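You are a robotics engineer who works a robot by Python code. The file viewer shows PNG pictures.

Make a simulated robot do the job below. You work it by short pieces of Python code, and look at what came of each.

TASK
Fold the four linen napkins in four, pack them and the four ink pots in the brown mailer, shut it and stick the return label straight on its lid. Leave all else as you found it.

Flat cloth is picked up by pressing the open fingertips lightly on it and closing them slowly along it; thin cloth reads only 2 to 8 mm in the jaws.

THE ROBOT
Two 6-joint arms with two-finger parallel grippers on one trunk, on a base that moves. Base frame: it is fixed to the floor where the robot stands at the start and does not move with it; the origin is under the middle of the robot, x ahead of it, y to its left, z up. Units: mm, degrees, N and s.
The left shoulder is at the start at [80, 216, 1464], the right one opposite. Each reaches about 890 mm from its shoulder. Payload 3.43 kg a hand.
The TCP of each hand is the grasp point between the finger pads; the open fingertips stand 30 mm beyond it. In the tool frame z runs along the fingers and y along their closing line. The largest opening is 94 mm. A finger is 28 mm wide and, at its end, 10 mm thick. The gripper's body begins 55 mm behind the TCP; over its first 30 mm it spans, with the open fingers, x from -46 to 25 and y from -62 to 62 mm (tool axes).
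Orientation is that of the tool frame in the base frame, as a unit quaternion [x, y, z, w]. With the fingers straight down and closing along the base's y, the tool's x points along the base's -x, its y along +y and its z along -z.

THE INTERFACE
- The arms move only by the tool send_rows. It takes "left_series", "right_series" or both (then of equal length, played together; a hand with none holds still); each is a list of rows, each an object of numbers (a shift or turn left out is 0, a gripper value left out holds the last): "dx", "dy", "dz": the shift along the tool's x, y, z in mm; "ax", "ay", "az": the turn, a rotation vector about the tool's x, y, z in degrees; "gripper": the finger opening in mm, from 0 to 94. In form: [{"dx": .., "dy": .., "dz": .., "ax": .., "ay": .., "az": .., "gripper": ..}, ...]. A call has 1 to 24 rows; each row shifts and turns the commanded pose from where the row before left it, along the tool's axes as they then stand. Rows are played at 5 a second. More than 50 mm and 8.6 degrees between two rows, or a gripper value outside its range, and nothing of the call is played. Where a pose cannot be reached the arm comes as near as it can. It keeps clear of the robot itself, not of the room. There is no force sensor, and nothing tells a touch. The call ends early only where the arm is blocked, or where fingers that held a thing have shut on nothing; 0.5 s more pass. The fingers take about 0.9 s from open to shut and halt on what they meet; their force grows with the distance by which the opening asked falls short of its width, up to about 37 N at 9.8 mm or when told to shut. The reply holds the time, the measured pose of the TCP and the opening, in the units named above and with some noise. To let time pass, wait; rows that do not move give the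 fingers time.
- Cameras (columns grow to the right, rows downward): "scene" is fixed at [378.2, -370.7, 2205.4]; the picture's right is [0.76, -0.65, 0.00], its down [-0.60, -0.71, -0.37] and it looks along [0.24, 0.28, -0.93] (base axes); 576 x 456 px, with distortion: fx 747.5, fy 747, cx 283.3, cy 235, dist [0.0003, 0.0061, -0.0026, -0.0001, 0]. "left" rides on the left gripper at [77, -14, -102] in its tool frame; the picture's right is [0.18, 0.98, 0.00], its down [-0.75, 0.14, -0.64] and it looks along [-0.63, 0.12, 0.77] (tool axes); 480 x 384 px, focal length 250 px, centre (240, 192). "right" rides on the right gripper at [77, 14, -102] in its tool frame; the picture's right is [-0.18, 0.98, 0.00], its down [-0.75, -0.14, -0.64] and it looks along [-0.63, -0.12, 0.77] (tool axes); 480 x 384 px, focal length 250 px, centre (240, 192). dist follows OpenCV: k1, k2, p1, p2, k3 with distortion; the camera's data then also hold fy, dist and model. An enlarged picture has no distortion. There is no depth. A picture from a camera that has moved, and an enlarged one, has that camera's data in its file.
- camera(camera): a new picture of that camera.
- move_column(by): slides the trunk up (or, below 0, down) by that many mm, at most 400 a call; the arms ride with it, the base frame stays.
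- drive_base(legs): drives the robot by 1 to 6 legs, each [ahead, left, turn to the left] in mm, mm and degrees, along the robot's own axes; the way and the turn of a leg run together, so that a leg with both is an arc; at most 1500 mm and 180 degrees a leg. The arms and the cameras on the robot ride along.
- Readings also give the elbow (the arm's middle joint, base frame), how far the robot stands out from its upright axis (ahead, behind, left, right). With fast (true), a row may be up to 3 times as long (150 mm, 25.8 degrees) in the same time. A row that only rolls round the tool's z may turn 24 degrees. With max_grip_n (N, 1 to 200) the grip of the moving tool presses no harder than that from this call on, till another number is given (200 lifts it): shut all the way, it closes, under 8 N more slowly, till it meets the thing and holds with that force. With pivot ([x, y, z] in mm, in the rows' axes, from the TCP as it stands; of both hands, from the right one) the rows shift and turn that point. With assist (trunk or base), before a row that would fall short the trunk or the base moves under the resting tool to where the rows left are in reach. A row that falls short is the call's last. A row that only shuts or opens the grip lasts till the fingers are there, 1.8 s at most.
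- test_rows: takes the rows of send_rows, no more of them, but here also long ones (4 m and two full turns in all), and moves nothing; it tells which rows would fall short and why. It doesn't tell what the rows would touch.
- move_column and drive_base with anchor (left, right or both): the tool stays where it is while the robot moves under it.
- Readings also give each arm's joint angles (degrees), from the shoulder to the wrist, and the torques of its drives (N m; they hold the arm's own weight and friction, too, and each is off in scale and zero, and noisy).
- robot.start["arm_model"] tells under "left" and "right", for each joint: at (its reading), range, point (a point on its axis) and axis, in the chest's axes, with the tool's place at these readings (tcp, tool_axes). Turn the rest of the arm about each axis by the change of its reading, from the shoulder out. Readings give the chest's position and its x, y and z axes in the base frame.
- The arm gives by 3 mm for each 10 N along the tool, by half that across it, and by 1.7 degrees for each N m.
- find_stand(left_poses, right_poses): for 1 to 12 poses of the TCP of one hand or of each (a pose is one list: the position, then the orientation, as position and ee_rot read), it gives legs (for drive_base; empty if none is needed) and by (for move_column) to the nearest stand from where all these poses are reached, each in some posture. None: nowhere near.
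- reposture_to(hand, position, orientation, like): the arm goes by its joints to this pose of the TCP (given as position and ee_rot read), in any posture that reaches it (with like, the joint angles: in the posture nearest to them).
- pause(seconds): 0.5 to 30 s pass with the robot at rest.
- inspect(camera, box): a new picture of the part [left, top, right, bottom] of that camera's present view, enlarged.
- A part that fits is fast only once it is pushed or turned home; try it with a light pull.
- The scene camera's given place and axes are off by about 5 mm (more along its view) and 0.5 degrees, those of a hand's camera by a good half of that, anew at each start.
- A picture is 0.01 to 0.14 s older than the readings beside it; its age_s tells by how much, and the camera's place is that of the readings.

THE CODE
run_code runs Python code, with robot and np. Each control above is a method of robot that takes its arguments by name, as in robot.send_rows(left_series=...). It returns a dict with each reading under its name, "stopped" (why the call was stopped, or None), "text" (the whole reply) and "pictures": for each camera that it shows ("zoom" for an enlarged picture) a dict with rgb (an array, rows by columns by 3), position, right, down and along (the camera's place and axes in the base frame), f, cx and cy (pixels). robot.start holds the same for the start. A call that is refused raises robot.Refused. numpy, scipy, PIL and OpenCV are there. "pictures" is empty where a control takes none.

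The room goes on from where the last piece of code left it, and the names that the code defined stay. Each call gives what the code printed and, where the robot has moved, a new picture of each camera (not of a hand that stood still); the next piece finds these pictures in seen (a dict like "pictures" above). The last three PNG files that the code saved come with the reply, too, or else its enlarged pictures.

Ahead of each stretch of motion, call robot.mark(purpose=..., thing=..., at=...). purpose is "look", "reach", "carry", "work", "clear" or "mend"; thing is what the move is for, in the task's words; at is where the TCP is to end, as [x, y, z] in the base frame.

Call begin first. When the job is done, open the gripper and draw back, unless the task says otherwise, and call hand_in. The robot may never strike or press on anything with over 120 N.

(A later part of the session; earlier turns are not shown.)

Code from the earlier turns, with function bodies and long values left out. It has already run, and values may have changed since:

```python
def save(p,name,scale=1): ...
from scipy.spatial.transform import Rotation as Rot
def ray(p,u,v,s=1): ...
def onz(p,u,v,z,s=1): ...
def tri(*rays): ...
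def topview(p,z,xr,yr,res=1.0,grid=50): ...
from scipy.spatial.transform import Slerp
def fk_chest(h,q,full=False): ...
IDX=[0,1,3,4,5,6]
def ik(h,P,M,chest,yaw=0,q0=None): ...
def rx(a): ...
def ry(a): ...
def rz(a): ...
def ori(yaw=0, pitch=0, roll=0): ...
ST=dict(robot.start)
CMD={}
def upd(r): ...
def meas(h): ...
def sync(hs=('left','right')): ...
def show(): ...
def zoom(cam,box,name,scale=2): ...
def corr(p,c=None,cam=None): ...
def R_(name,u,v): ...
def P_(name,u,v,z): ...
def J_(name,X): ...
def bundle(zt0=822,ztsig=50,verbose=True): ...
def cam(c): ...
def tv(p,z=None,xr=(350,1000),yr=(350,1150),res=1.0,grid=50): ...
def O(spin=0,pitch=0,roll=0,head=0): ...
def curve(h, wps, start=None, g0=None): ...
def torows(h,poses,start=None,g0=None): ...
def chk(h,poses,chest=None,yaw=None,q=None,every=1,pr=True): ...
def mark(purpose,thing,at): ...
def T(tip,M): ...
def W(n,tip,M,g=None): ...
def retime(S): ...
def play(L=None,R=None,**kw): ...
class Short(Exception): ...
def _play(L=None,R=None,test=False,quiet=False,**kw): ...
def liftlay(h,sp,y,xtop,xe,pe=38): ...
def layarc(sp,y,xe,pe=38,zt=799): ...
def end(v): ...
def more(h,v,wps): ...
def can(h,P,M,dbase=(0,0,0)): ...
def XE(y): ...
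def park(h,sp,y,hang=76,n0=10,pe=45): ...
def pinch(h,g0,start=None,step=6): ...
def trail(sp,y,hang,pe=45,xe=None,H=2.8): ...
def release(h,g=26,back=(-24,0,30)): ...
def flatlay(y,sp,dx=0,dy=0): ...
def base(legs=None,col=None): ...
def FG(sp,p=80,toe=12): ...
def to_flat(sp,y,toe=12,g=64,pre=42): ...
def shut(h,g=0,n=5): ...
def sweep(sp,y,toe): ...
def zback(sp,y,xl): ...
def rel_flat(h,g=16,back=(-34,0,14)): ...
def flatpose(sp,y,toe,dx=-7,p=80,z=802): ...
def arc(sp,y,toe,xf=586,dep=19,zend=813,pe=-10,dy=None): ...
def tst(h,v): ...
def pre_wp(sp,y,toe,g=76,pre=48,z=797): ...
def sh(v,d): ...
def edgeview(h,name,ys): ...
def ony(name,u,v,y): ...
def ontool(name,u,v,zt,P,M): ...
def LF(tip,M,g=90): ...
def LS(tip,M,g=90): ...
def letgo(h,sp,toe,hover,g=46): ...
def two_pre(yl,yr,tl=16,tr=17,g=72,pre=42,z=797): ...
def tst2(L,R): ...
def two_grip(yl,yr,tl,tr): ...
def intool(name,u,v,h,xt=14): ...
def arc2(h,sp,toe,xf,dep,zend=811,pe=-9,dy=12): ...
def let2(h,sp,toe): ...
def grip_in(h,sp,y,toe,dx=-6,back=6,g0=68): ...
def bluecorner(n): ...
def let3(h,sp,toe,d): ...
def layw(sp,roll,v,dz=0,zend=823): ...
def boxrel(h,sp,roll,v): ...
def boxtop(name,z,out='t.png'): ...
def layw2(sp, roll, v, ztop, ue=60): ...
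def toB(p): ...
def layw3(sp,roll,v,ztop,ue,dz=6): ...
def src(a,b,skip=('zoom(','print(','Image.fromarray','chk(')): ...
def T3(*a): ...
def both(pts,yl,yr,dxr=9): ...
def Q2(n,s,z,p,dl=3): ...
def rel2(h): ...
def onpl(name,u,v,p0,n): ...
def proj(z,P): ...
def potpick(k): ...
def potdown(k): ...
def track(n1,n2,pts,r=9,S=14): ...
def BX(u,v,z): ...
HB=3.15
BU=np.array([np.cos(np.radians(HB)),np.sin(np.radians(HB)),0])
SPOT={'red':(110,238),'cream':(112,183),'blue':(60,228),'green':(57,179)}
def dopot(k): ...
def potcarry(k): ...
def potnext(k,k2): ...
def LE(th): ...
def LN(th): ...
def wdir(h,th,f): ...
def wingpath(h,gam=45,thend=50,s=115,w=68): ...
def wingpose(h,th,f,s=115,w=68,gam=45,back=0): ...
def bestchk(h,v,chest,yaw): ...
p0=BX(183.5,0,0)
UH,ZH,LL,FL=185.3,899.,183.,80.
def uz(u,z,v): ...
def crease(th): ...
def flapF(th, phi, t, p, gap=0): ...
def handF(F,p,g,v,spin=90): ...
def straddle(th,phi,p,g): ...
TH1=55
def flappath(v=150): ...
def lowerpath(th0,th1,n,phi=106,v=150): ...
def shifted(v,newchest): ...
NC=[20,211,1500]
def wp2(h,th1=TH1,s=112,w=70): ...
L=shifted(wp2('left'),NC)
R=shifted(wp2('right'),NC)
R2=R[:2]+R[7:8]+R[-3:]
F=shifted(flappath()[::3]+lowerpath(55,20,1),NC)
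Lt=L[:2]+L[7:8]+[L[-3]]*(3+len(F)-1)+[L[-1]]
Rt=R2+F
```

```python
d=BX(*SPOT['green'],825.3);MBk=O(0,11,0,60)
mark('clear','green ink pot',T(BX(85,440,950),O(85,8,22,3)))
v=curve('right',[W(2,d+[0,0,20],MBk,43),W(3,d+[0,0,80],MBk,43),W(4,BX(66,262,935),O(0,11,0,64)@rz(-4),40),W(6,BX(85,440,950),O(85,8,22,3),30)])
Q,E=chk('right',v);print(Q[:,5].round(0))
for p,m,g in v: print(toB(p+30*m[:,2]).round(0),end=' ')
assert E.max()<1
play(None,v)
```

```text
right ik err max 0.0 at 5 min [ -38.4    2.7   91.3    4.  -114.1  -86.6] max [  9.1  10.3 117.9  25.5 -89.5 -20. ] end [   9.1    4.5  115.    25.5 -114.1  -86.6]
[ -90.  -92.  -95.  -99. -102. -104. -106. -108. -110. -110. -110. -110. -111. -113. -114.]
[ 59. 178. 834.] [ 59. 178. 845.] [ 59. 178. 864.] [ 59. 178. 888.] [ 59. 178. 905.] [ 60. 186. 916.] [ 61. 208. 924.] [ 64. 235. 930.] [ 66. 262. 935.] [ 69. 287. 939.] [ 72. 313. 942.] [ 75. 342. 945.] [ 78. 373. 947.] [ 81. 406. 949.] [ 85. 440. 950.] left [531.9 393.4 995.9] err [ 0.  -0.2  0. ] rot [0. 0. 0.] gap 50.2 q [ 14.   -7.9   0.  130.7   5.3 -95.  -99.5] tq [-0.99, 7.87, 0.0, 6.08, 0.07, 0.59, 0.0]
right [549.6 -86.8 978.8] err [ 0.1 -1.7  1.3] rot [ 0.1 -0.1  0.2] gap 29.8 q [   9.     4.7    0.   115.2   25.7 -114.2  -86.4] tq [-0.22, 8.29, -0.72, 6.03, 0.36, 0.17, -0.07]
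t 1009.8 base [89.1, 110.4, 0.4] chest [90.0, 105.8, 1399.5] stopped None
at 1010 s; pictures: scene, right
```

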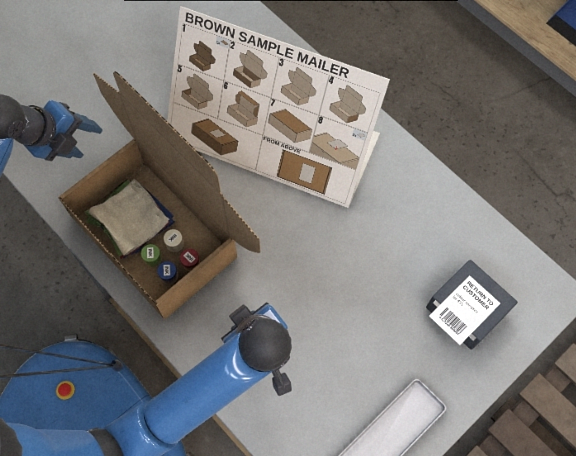

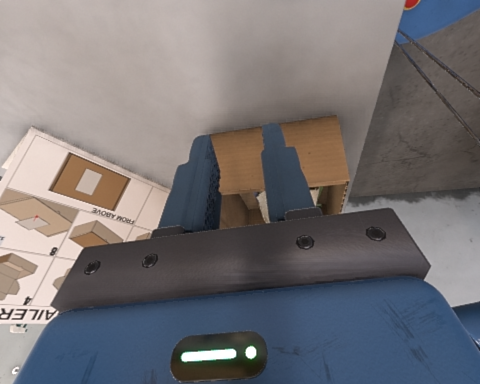

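```python
z=zoom('right',[0,0,480,384],'Rw0')
mark('reach','mailer lid wings',wingpose('right',90,0,112,70)[0])
base(col=100)
base(legs=[[-68,101,0]])
upd(robot.pause(seconds=0.5));sync();show()
z=zoom('scene',[40,60,300,330],'Sbx4');z=zoom('right',[0,0,480,384],'Rw1');z=zoom('left',[0,0,480,384],'Lw1')
```

```text
col None
left [ 531.7  393.8 1095.1] err [0. 0. 0.] rot [0. 0. 0.] gap 50.2 q [ 13.9  -7.9   0.  130.6   5.3 -94.9 -99.5] tq [-0.61, 7.69, -0.37, 6.07, 0.24, 0.48, -0.04]
right [ 549.1  -86.1 1078. ] err [0. 0. 0.] rot [0. 0. 0.] gap 29.8 q [   8.9    4.6    0.   115.1   25.4 -114.1  -86.3] tq [-0.17, 8.85, -0.64, 5.97, 0.47, 0.25, -0.04]
t 1011.5 base [89.1, 110.4, 0.4] chest [89.7, 106.4, 1499.4] stopped None
drive None
left [ 463.8  489.9 1095.5] err [0. 0. 0.] rot [0. 0. 0.] gap 50.2 q [ 14.   -7.9   0.  130.7   5.3 -95.  -99.5] tq [-0.83, 7.2, -0.34, 5.57, 0.04, 0.45, 0.01]
right [ 480.7   10.  1077.6] err [0. 0. 0.] rot [0. 0. 0.] gap 29.8 q [   8.9    4.6    0.   115.2   25.4 -114.2  -86.2] tq [0.0, 9.07, -0.75, 5.43, 0.54, 0.18, -0.09]
t 1013.2 base [21.3, 204.0, -0.1] chest [21.9, 202.2, 1499.4] stopped None
left [ 462.2  492.2 1095.7] err [0. 0. 0.] rot [0. 0. 0.] gap 50.2 q [ 14.   -7.9   0.  130.7   5.3 -95.  -99.5] tq [-0.99, 7.2, -0.72, 6.0, 0.09, 0.56, -0.05]
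right [ 479.2   12.3 1078.5] err [0. 0. 0.] rot [0. 0. 0.] gap 29.8 q [   8.9    4.6    0.   115.2   25.4 -114.2  -86.2] tq [-0.16, 8.64, -0.7, 5.7, 0.41, 0.27, -0.08]
t 1013.7 base [21.0, 204.5, -0.1] chest [19.8, 205.0, 1499.4] stopped None
at 1014 s; pictures: scene, right, left, Sbx4.png, Rw1.png, Lw1.png
```

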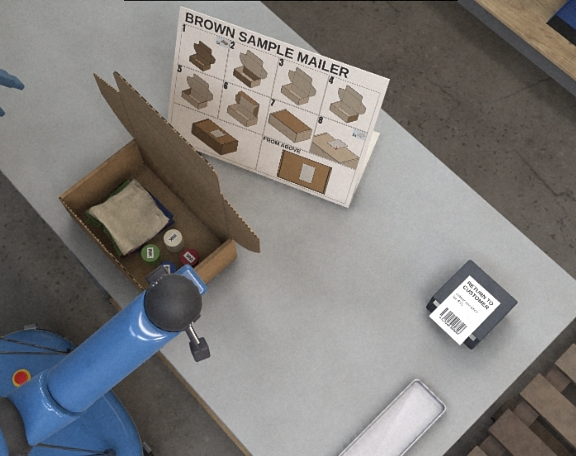

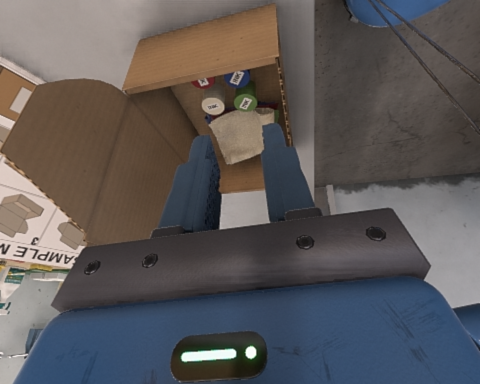

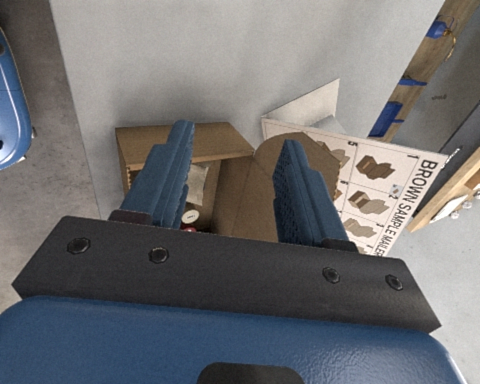

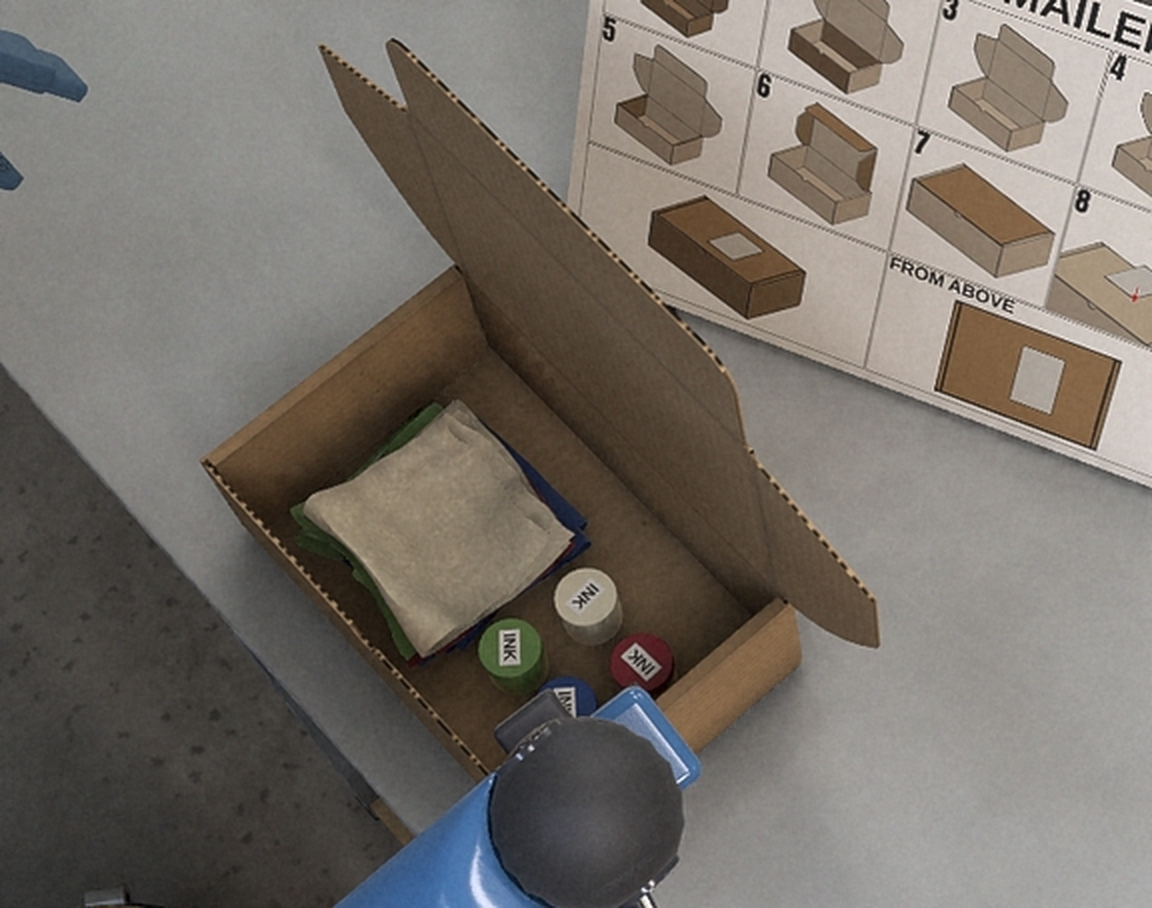

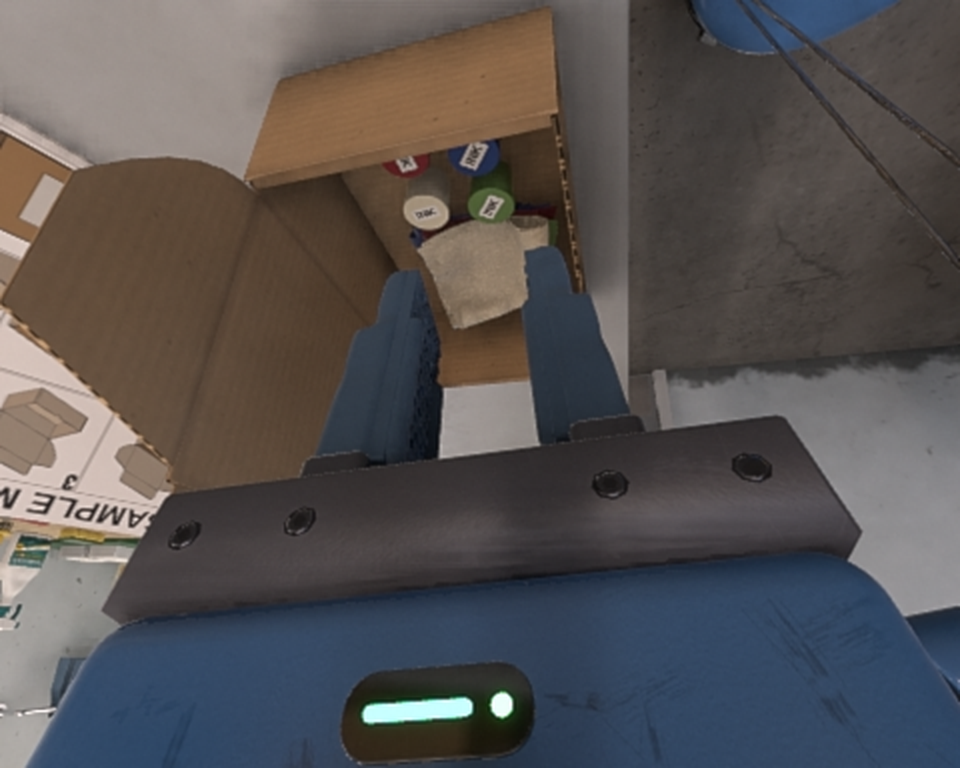

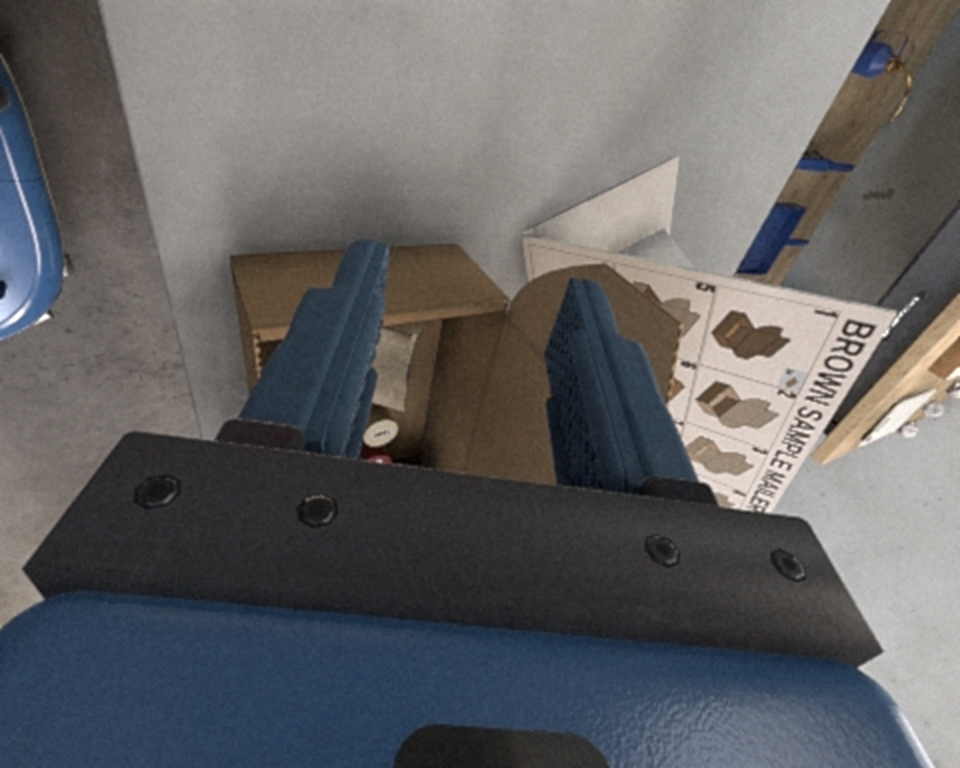

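```python
SW,WW=112,70
V={}
for h in('left','right'):
    p1,M1=wingpose(h,90,0,SW,WW,45,75);p2,M2=wingpose(h,90,0,SW,WW,45,52)
    Mm=Slerp([0,1],Rot.from_matrix([CMD[h][1],M2]))(0.8).as_matrix()
    V[h]=curve(h,[(7,p1-50*BU,Mm,30),(4,p2,M2,30)])
    Q,E=chk(h,V[h]);print([toB(p+30*m[:,2]).round(0).tolist() for p,m,g in V[h]])
play(V['left'],V['right'])
z=zoom('right',[0,0,480,384],'Rw2');z=zoom('left',[0,0,480,384],'Lw2')
```

```text
left ik err max 0.0 at 10 min [  17.5   -2.7   59.3   11.3 -112.6 -101.2] max [ 25.3  35.3 126.2  44.1 -99.8 -97.8] end [  23.3   35.3   59.3   44.1 -107.4 -101.2]
[[56.0, -132.0, 1068.0], [71.0, -133.0, 1067.0], [86.0, -132.0, 1066.0], [100.0, -131.0, 1065.0], [113.0, -130.0, 1063.0], [126.0, -127.0, 1062.0], [138.0, -124.0, 1061.0], [151.0, -122.0, 1059.0], [163.0, -117.0, 1056.0], [174.0, -111.0, 1052.0], [185.0, -104.0, 1048.0]]
right ik err max 1.6 at 2 min [  11.8    8.8   48.6   28.5 -115.  -104.4] max [  19.    41.3  109.6   43.2 -103.8  -88.5] end [  16.6   41.3   48.6   43.2 -103.8 -104.4]
[[39.0, 356.0, 1054.0], [58.0, 370.0, 1056.0], [75.0, 382.0, 1058.0], [91.0, 391.0, 1060.0], [107.0, 397.0, 1061.0], [122.0, 401.0, 1062.0], [136.0, 402.0, 1062.0], [150.0, 402.0, 1061.0], [162.0, 398.0, 1058.0], [174.0, 393.0, 1053.0], [185.0, 384.0, 1048.0]]
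left [ 621.9  495.9 1069.4] err [ 0.1 -0.8  0.4] rot [ 0.1 -0.1 -0.1] gap 30.3 q [  23.    35.5    0.    59.1   44.2 -107.4 -101.1] tq [-0.57, 19.67, -0.26, 5.39, 0.82, -0.23, 0.04]
right [ 651.1  -33.6 1068.8] err [ 0.1  0.1 -0.2] rot [-0.1 -0.2  0.1] gap 29.8 q [  16.9   41.2    0.    48.8   43.4 -104.  -104.3] tq [0.06, 18.33, -0.63, 6.06, 0.78, -0.15, -0.03]
t 1016.5 base [21.1, 204.4, -0.1] chest [19.9, 205.0, 1499.4] stopped None
at 1017 s; pictures: scene, right, left, Rw2.png, Lw2.png
```

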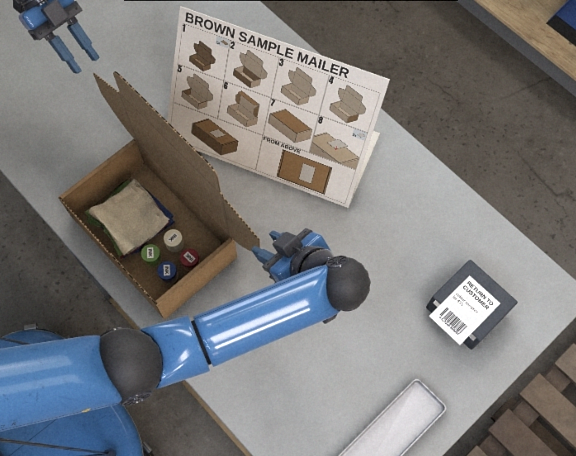

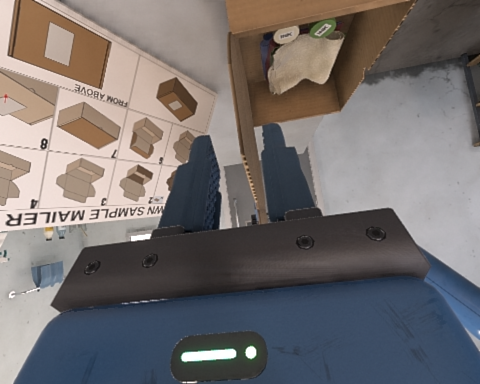

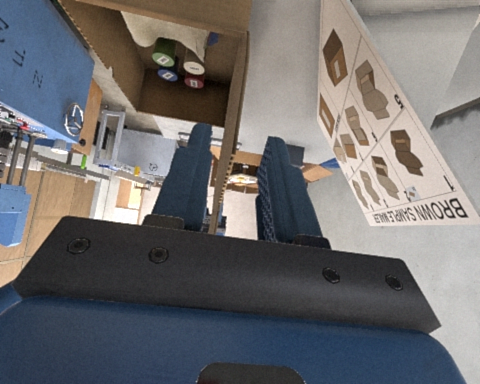

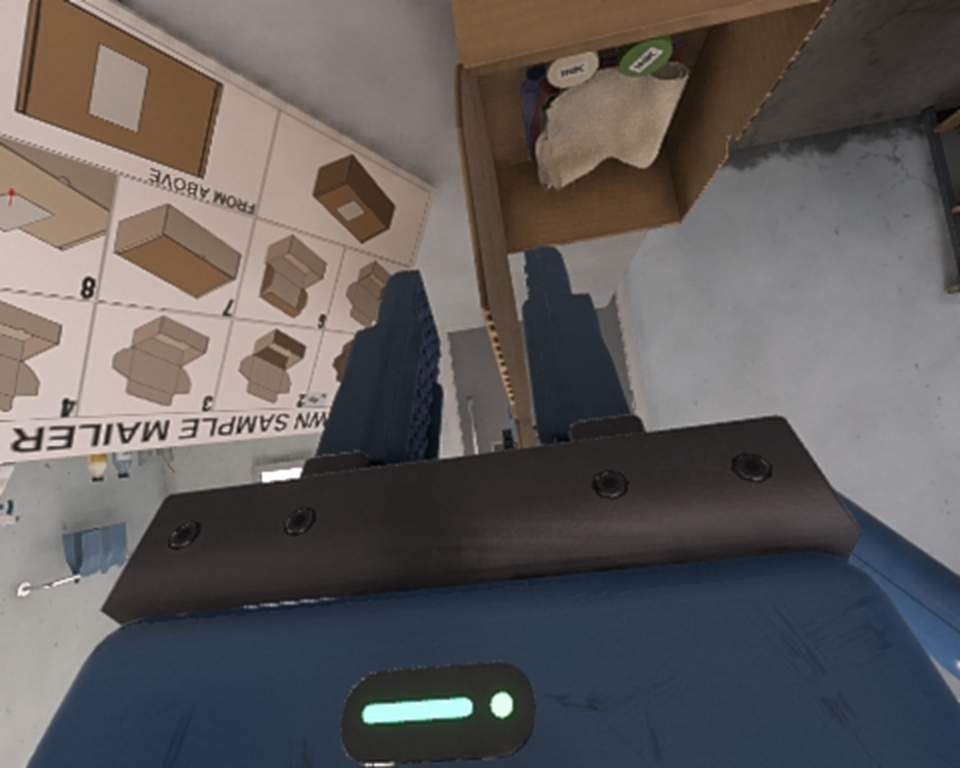

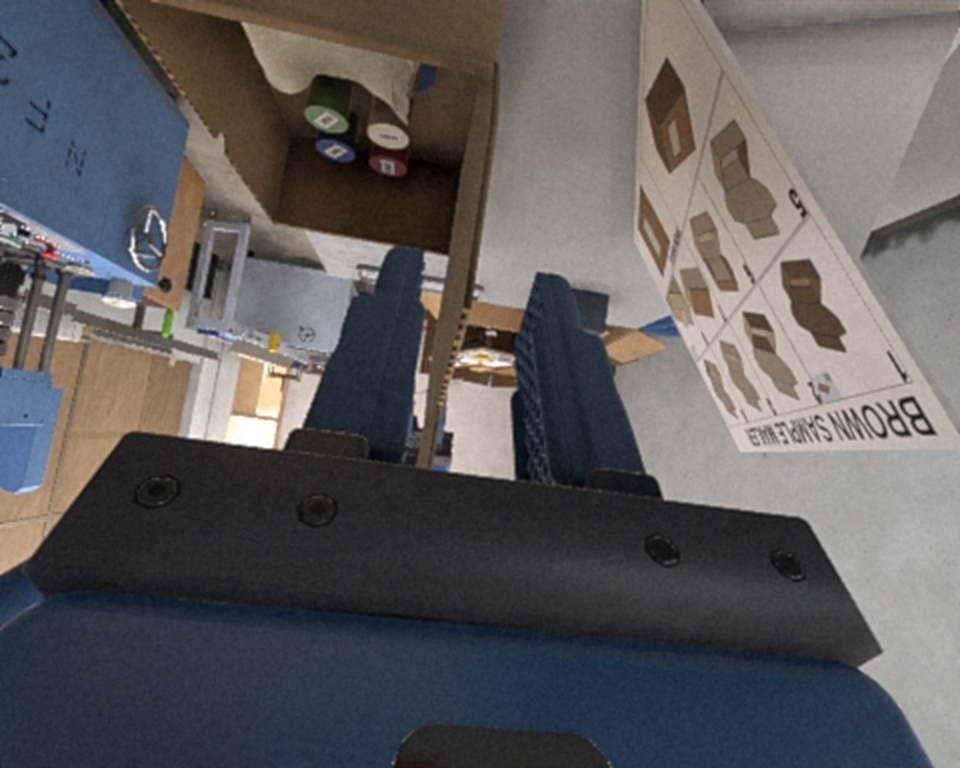

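```python
z=zoom('right',[180,15,330,235],'Rw2z');z=zoom('left',[165,15,315,235],'Lw2z')
print('R top corner',toB(T3(('Rw2',485,310),('Slid2',867,743))[0]),T3(('Rw2',485,310),('Slid2',867,743))[1], toB(T3(('Rw2',485,310),('Rw1',3,303))[0]))
print('L top corner',toB(T3(('Lw2',468,310),('Slid3',309,132))[0]),T3(('Lw2',468,310),('Slid3',309,132))[1], toB(T3(('Lw2',468,310),('Lw1',681,325))[0]))
for nm,vv in (('Rw2',365.5),('Lw2',-85.7)):
    print(nm,[J_(nm,BX(u,vv,zz)).round(0).tolist() for u in (183.8,186.8) for zz in (1044,979)])
```

```text
R top corner [ 185.6  366.  1045.8] [0.5 0.5] [ 185.8  365.  1044.9]
L top corner [ 184.7  -83.8 1044.8] [0.1 0.1] [ 184.5  -84.6 1044.5]
Rw2 [[[491.0, 304.0]], [[466.0, 126.0]], [[482.0, 305.0]], [[457.0, 128.0]]]
Lw2 [[[466.0, 306.0]], [[492.0, 122.0]], [[475.0, 307.0]], [[501.0, 124.0]]]
at 1017 s; pictures: Rw2z.png, Lw2z.png
```

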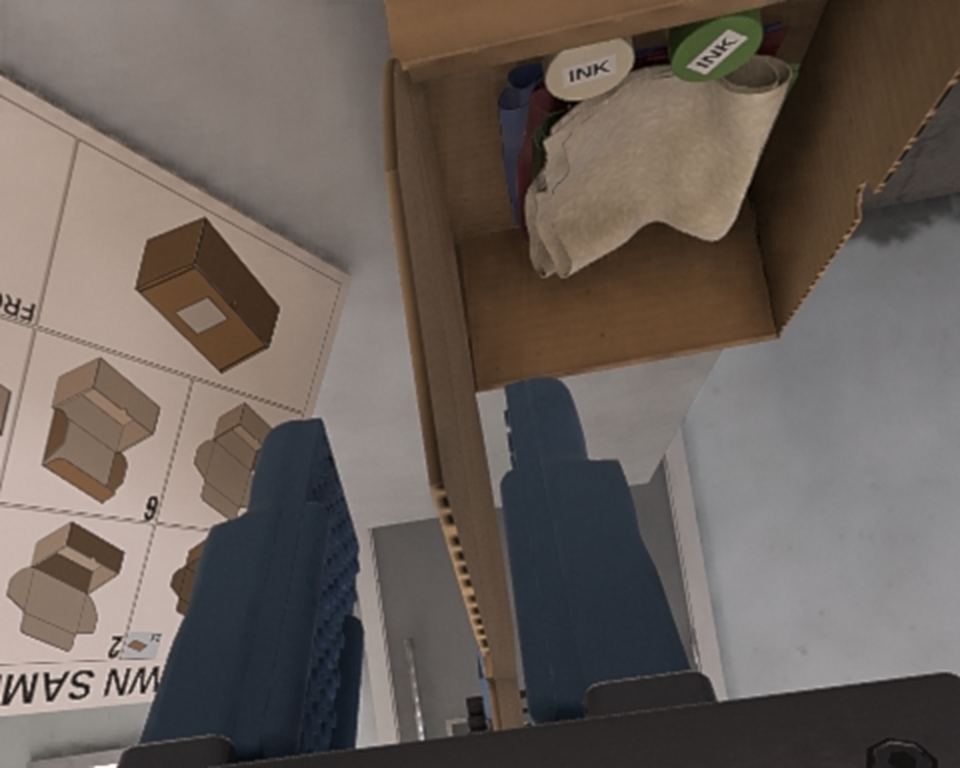

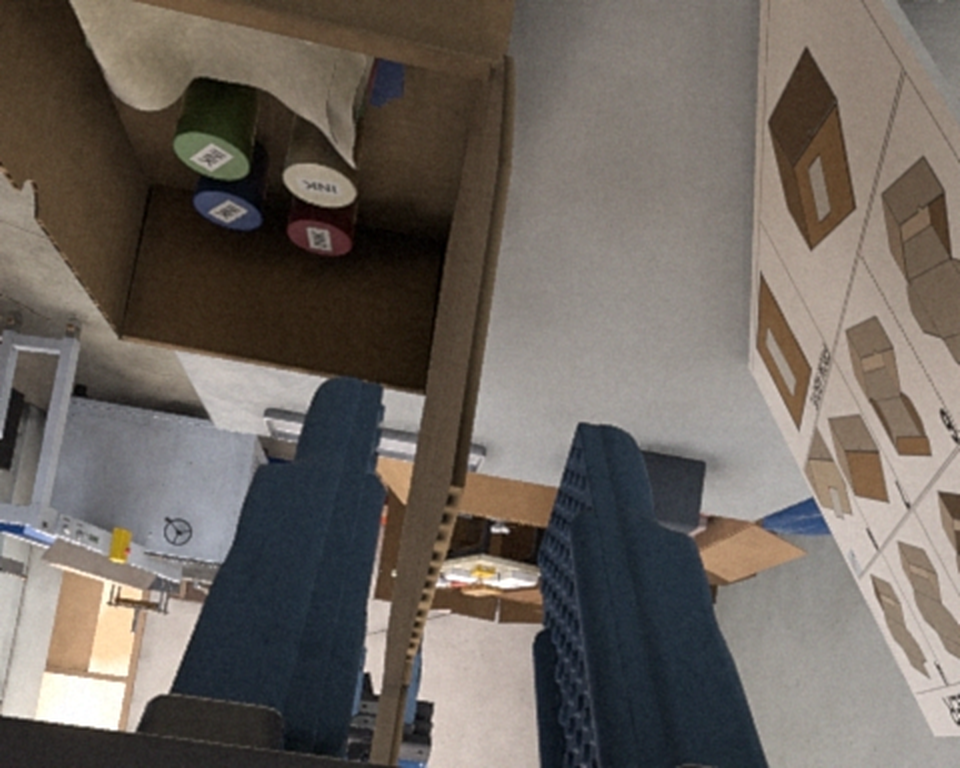

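```python
VC={'left':2.7,'right':278.0};UH=185.2
V={}
for h in('left','right'):
    p2,M2=wingpose(h,90,0,SW,WW,45,0)
    V[h]=curve(h,[(5,p2,M2,18)])
play(V['left'],V['right'],quiet=True)
r=play(shut('left',0,1),shut('right',0,1),max_grip_n=8)
z=zoom('right',[0,0,480,384],'Rw3');z=zoom('left',[0,0,480,384],'Lw3')
```

```text
left [ 624.2  458.  1032.3] err [ 0.4 -1.6 -0.2] rot [0.2 0.2 0. ] gap 6.8 q [  19.2   33.4    0.    56.2   43.5 -101.2 -101.9] tq [-1.7, 20.0, -0.57, 5.42, 1.32, -0.32, -0.02]
right [ 649.3    2.2 1032.1] err [ 0.4 -0.3 -0.4] rot [-0. -0. -0.] gap 6.5 q [  13.5   39.6    0.    45.    43.1  -97.8 -105.6] tq [-0.59, 19.05, -0.75, 5.82, 1.13, -0.14, -0.07]
t 1020.5 base [21.1, 204.4, -0.1] chest [20.4, 205.4, 1499.4] stopped None
at 1021 s; pictures: scene, right, left, Rw3.png, Lw3.png
```

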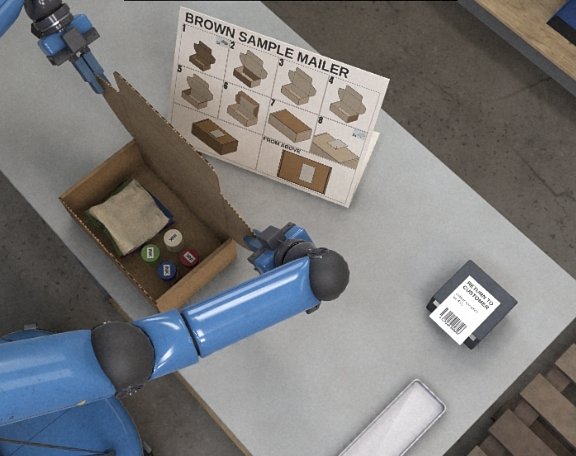

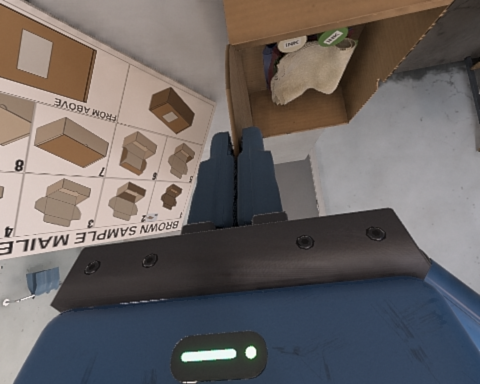

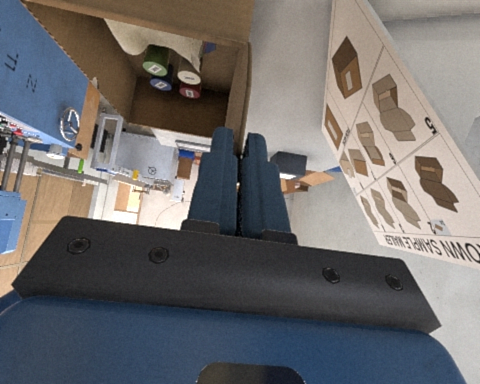

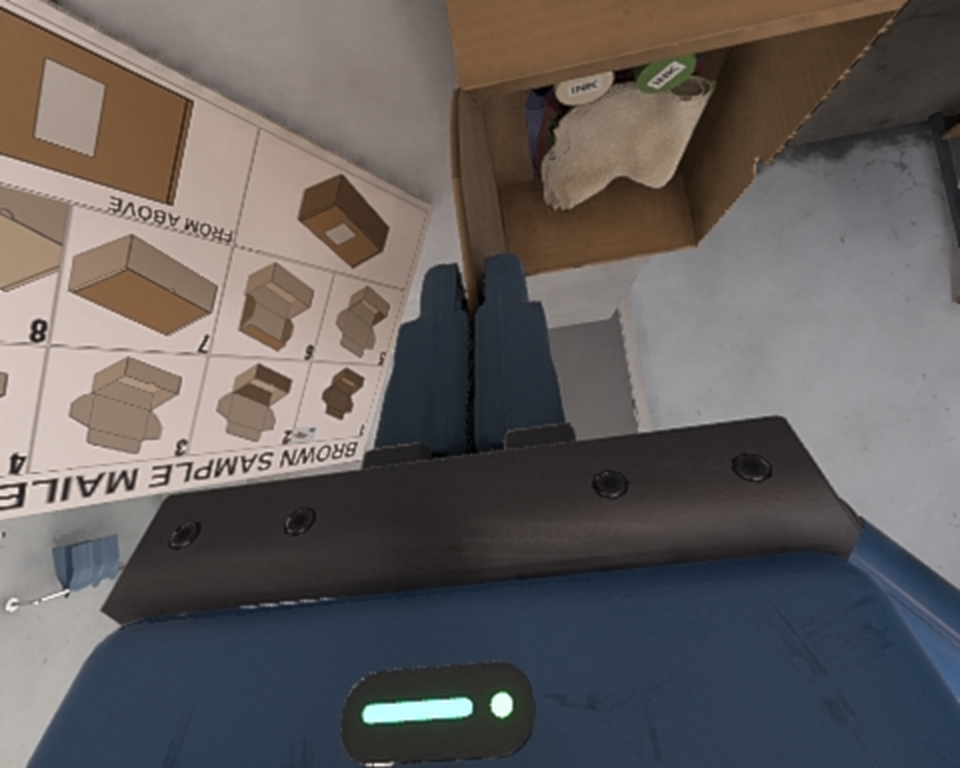

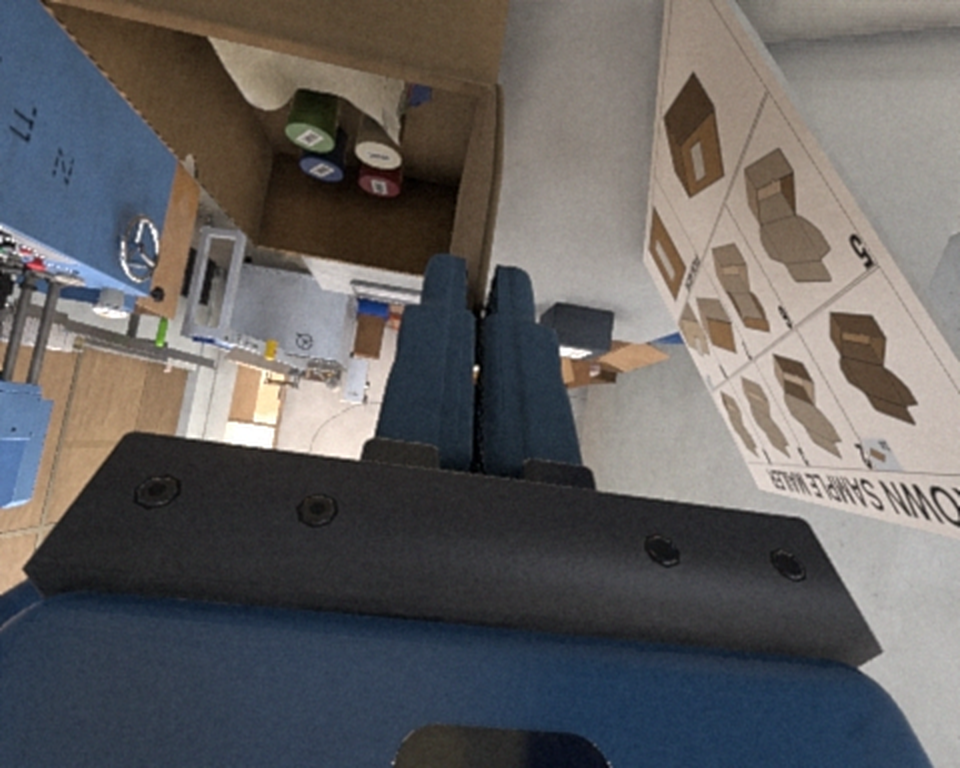

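```python
def ease(n): t=np.linspace(0,1,n+1)[1:];return 0.55*t+0.45*(1-np.cos(np.pi*t))/2
V={h:[(*wingpose(h,90,93*t,SW,WW),0.) for t in ease(16)] for h in('left','right')}
mark('work','mailer lid wings',V['right'][-1][0])
play(V['left'],V['right'])
z=zoom('scene',[40,60,300,330],'Sbx5');z=zoom('right',[0,0,480,384],'Rw4');z=zoom('left',[0,0,480,384],'Lw4')
```

```text
left [ 537.8  357.6 1032.3] err [-0.3 -1.1  0.1] rot [-0.1 -0.  -0. ] gap 6.8 q [-15.1  -7.8   0.  111.9 -16.9 -62.2  23.4] tq [-1.12, 8.43, -0.21, 6.48, 0.13, 0.86, -0.07]
right [ 552.7   92.7 1032.2] err [ 0.  -0.7 -0. ] rot [ 0.1 -0.   0. ] gap 6.5 q [-18.4  -4.7   0.  108.8 -14.8 -61.4  20.4] tq [-0.33, 7.22, -0.66, 6.43, 0.12, 0.9, -0.16]
t 1024.1 base [21.1, 204.4, -0.1] chest [19.8, 205.2, 1499.4] stopped None
at 1024 s; pictures: scene, right, left, Sbx5.png, Rw4.png, Lw4.png
```

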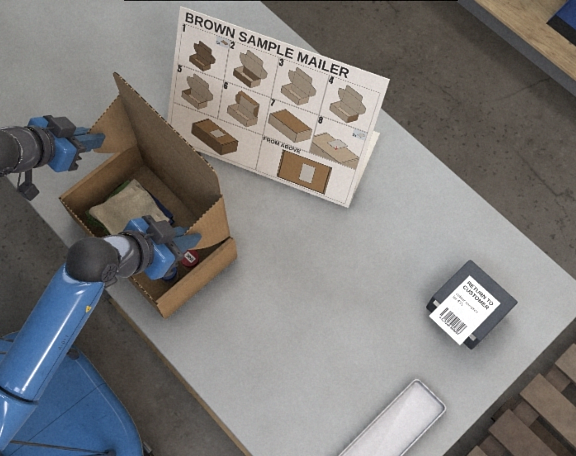

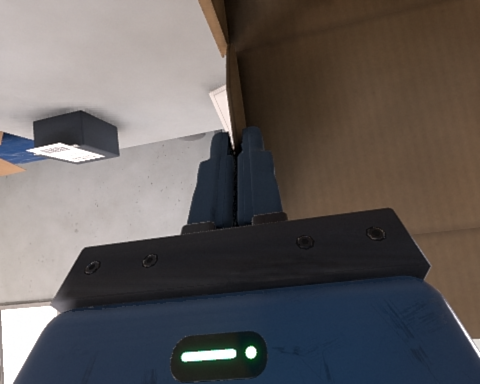

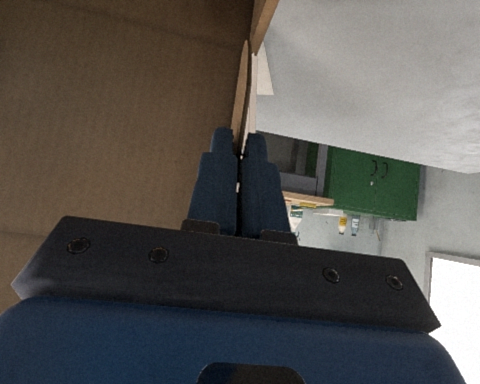

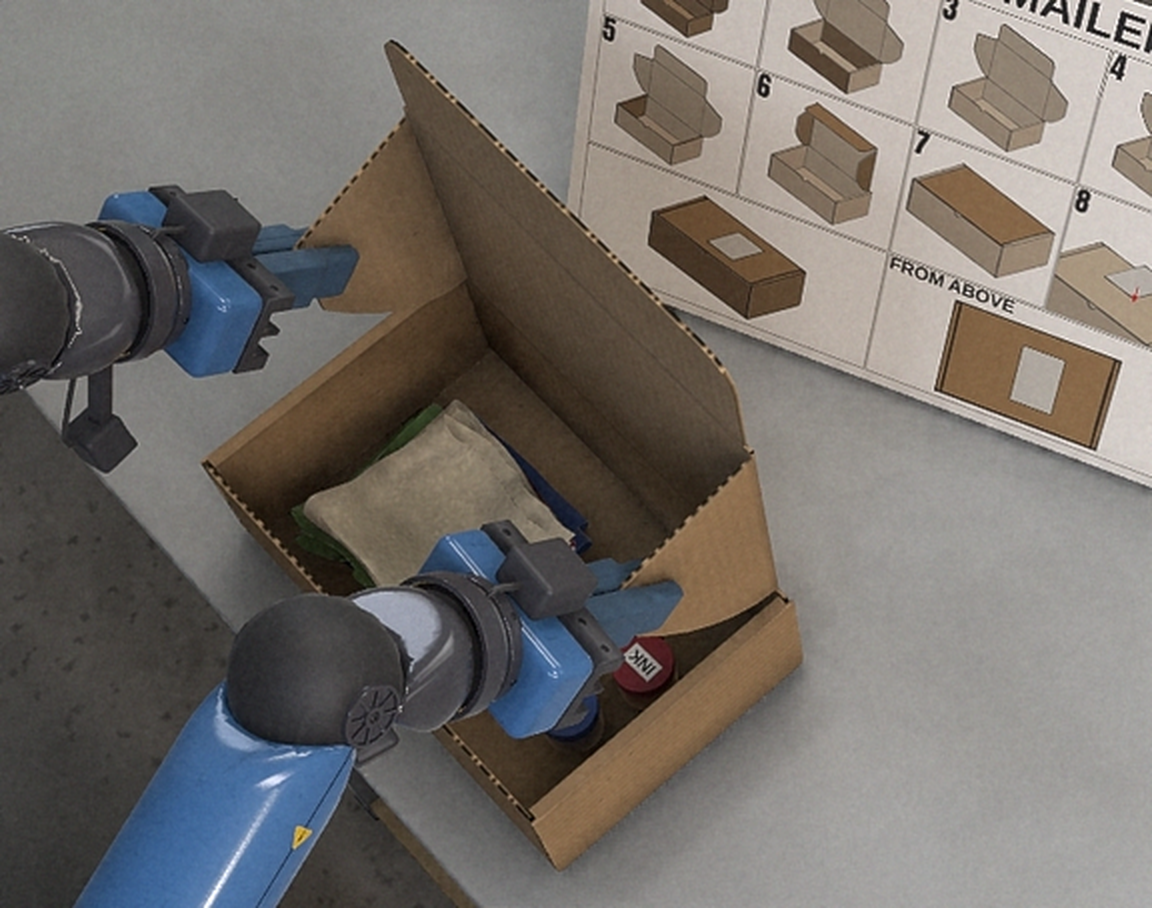

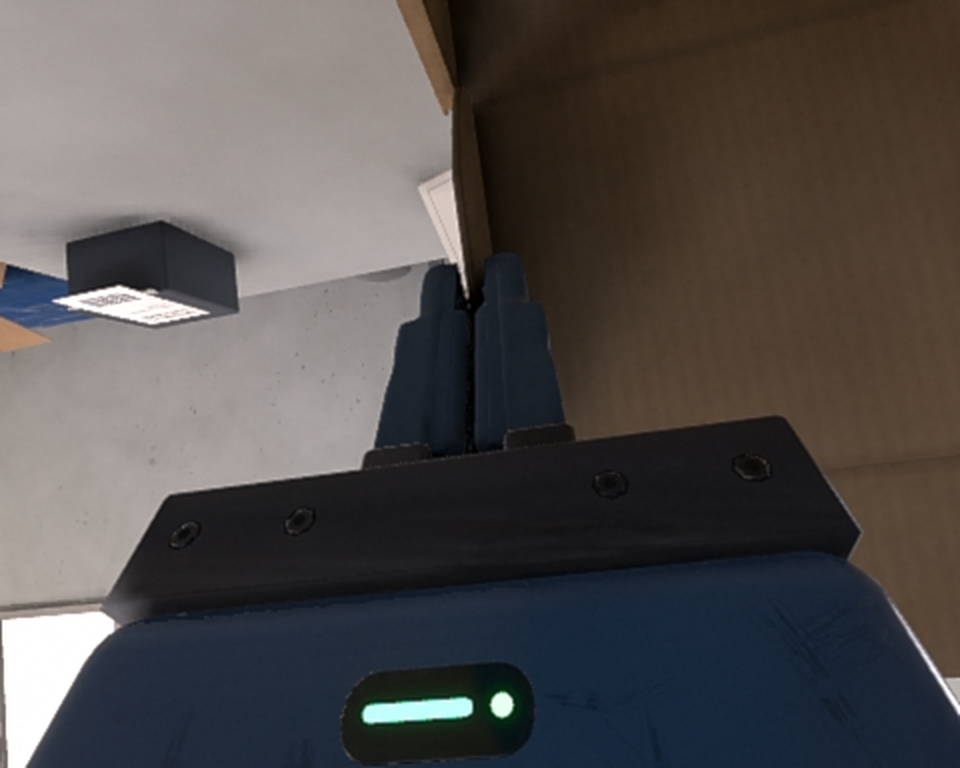

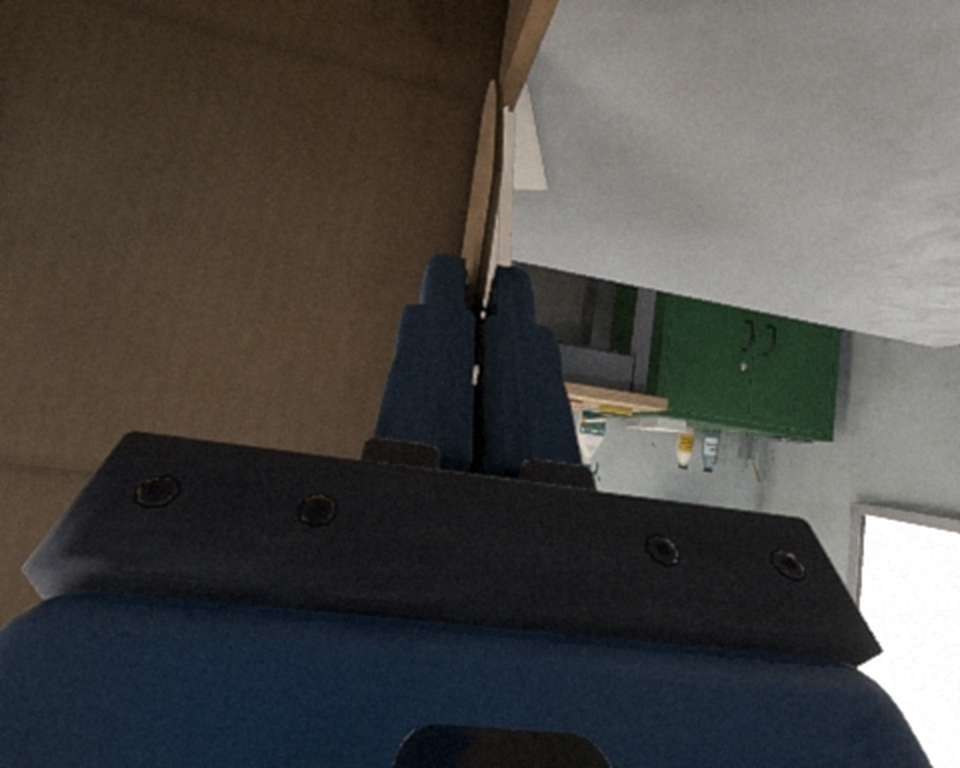

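```python
TH1=53
V={h:[(*wingpose(h,90+(TH1-90)*t,93,SW,WW),0.) for t in ease(14)] for h in('left','right')}
for h in V: chk(h,V[h])
mark('work','mailer lid',V['right'][-1][0])
play(V['left'],V['right'])
z=zoom('scene',[20,80,280,340],'Sbx6');z=zoom('right',[0,0,480,384],'Rw5');z=zoom('left',[0,0,480,384],'Lw5')
```

```text
left ik err max 0.0 at 1 min [ -25.6  -20.2   84.1 -113.7  -59.4   24.4] max [-15.2  -9.2 112.  -17.9 -28.  124.4] end [ -25.6  -18.6   84.1 -113.7  -33.9  124.4]
right ik err max 0.0 at 1 min [ -27.3  -17.4   82.2 -117.7  -58.8   21.5] max [-19.   -5.9 108.7 -15.8 -23.9 126.9] end [ -27.3  -15.9   82.2 -117.7  -29.5  126.9]
left [476.2 353.8 951.2] err [-0.1 -1.5  0.6] rot [ 0.3 -0.2 -0.2] gap 6.8 q [ -26.   -18.5    0.    84.2 -113.8  -33.9  124.7] tq [-0.31, 3.23, -0.84, 4.13, -0.27, -0.12, -0.01]
right [491.   90.  950.8] err [0.1 0.  0.2] rot [-0.  -0.1  0.1] gap 6.5 q [ -27.2  -16.     0.    82.3 -117.7  -29.7  127. ] tq [-0.44, 3.79, -0.72, 6.26, -0.69, -0.54, -0.04]
t 1027.4 base [21.1, 204.4, -0.1] chest [19.7, 205.0, 1499.4] stopped None
at 1027 s; pictures: scene, right, left, Sbx6.png, Rw5.png, Lw5.png
```

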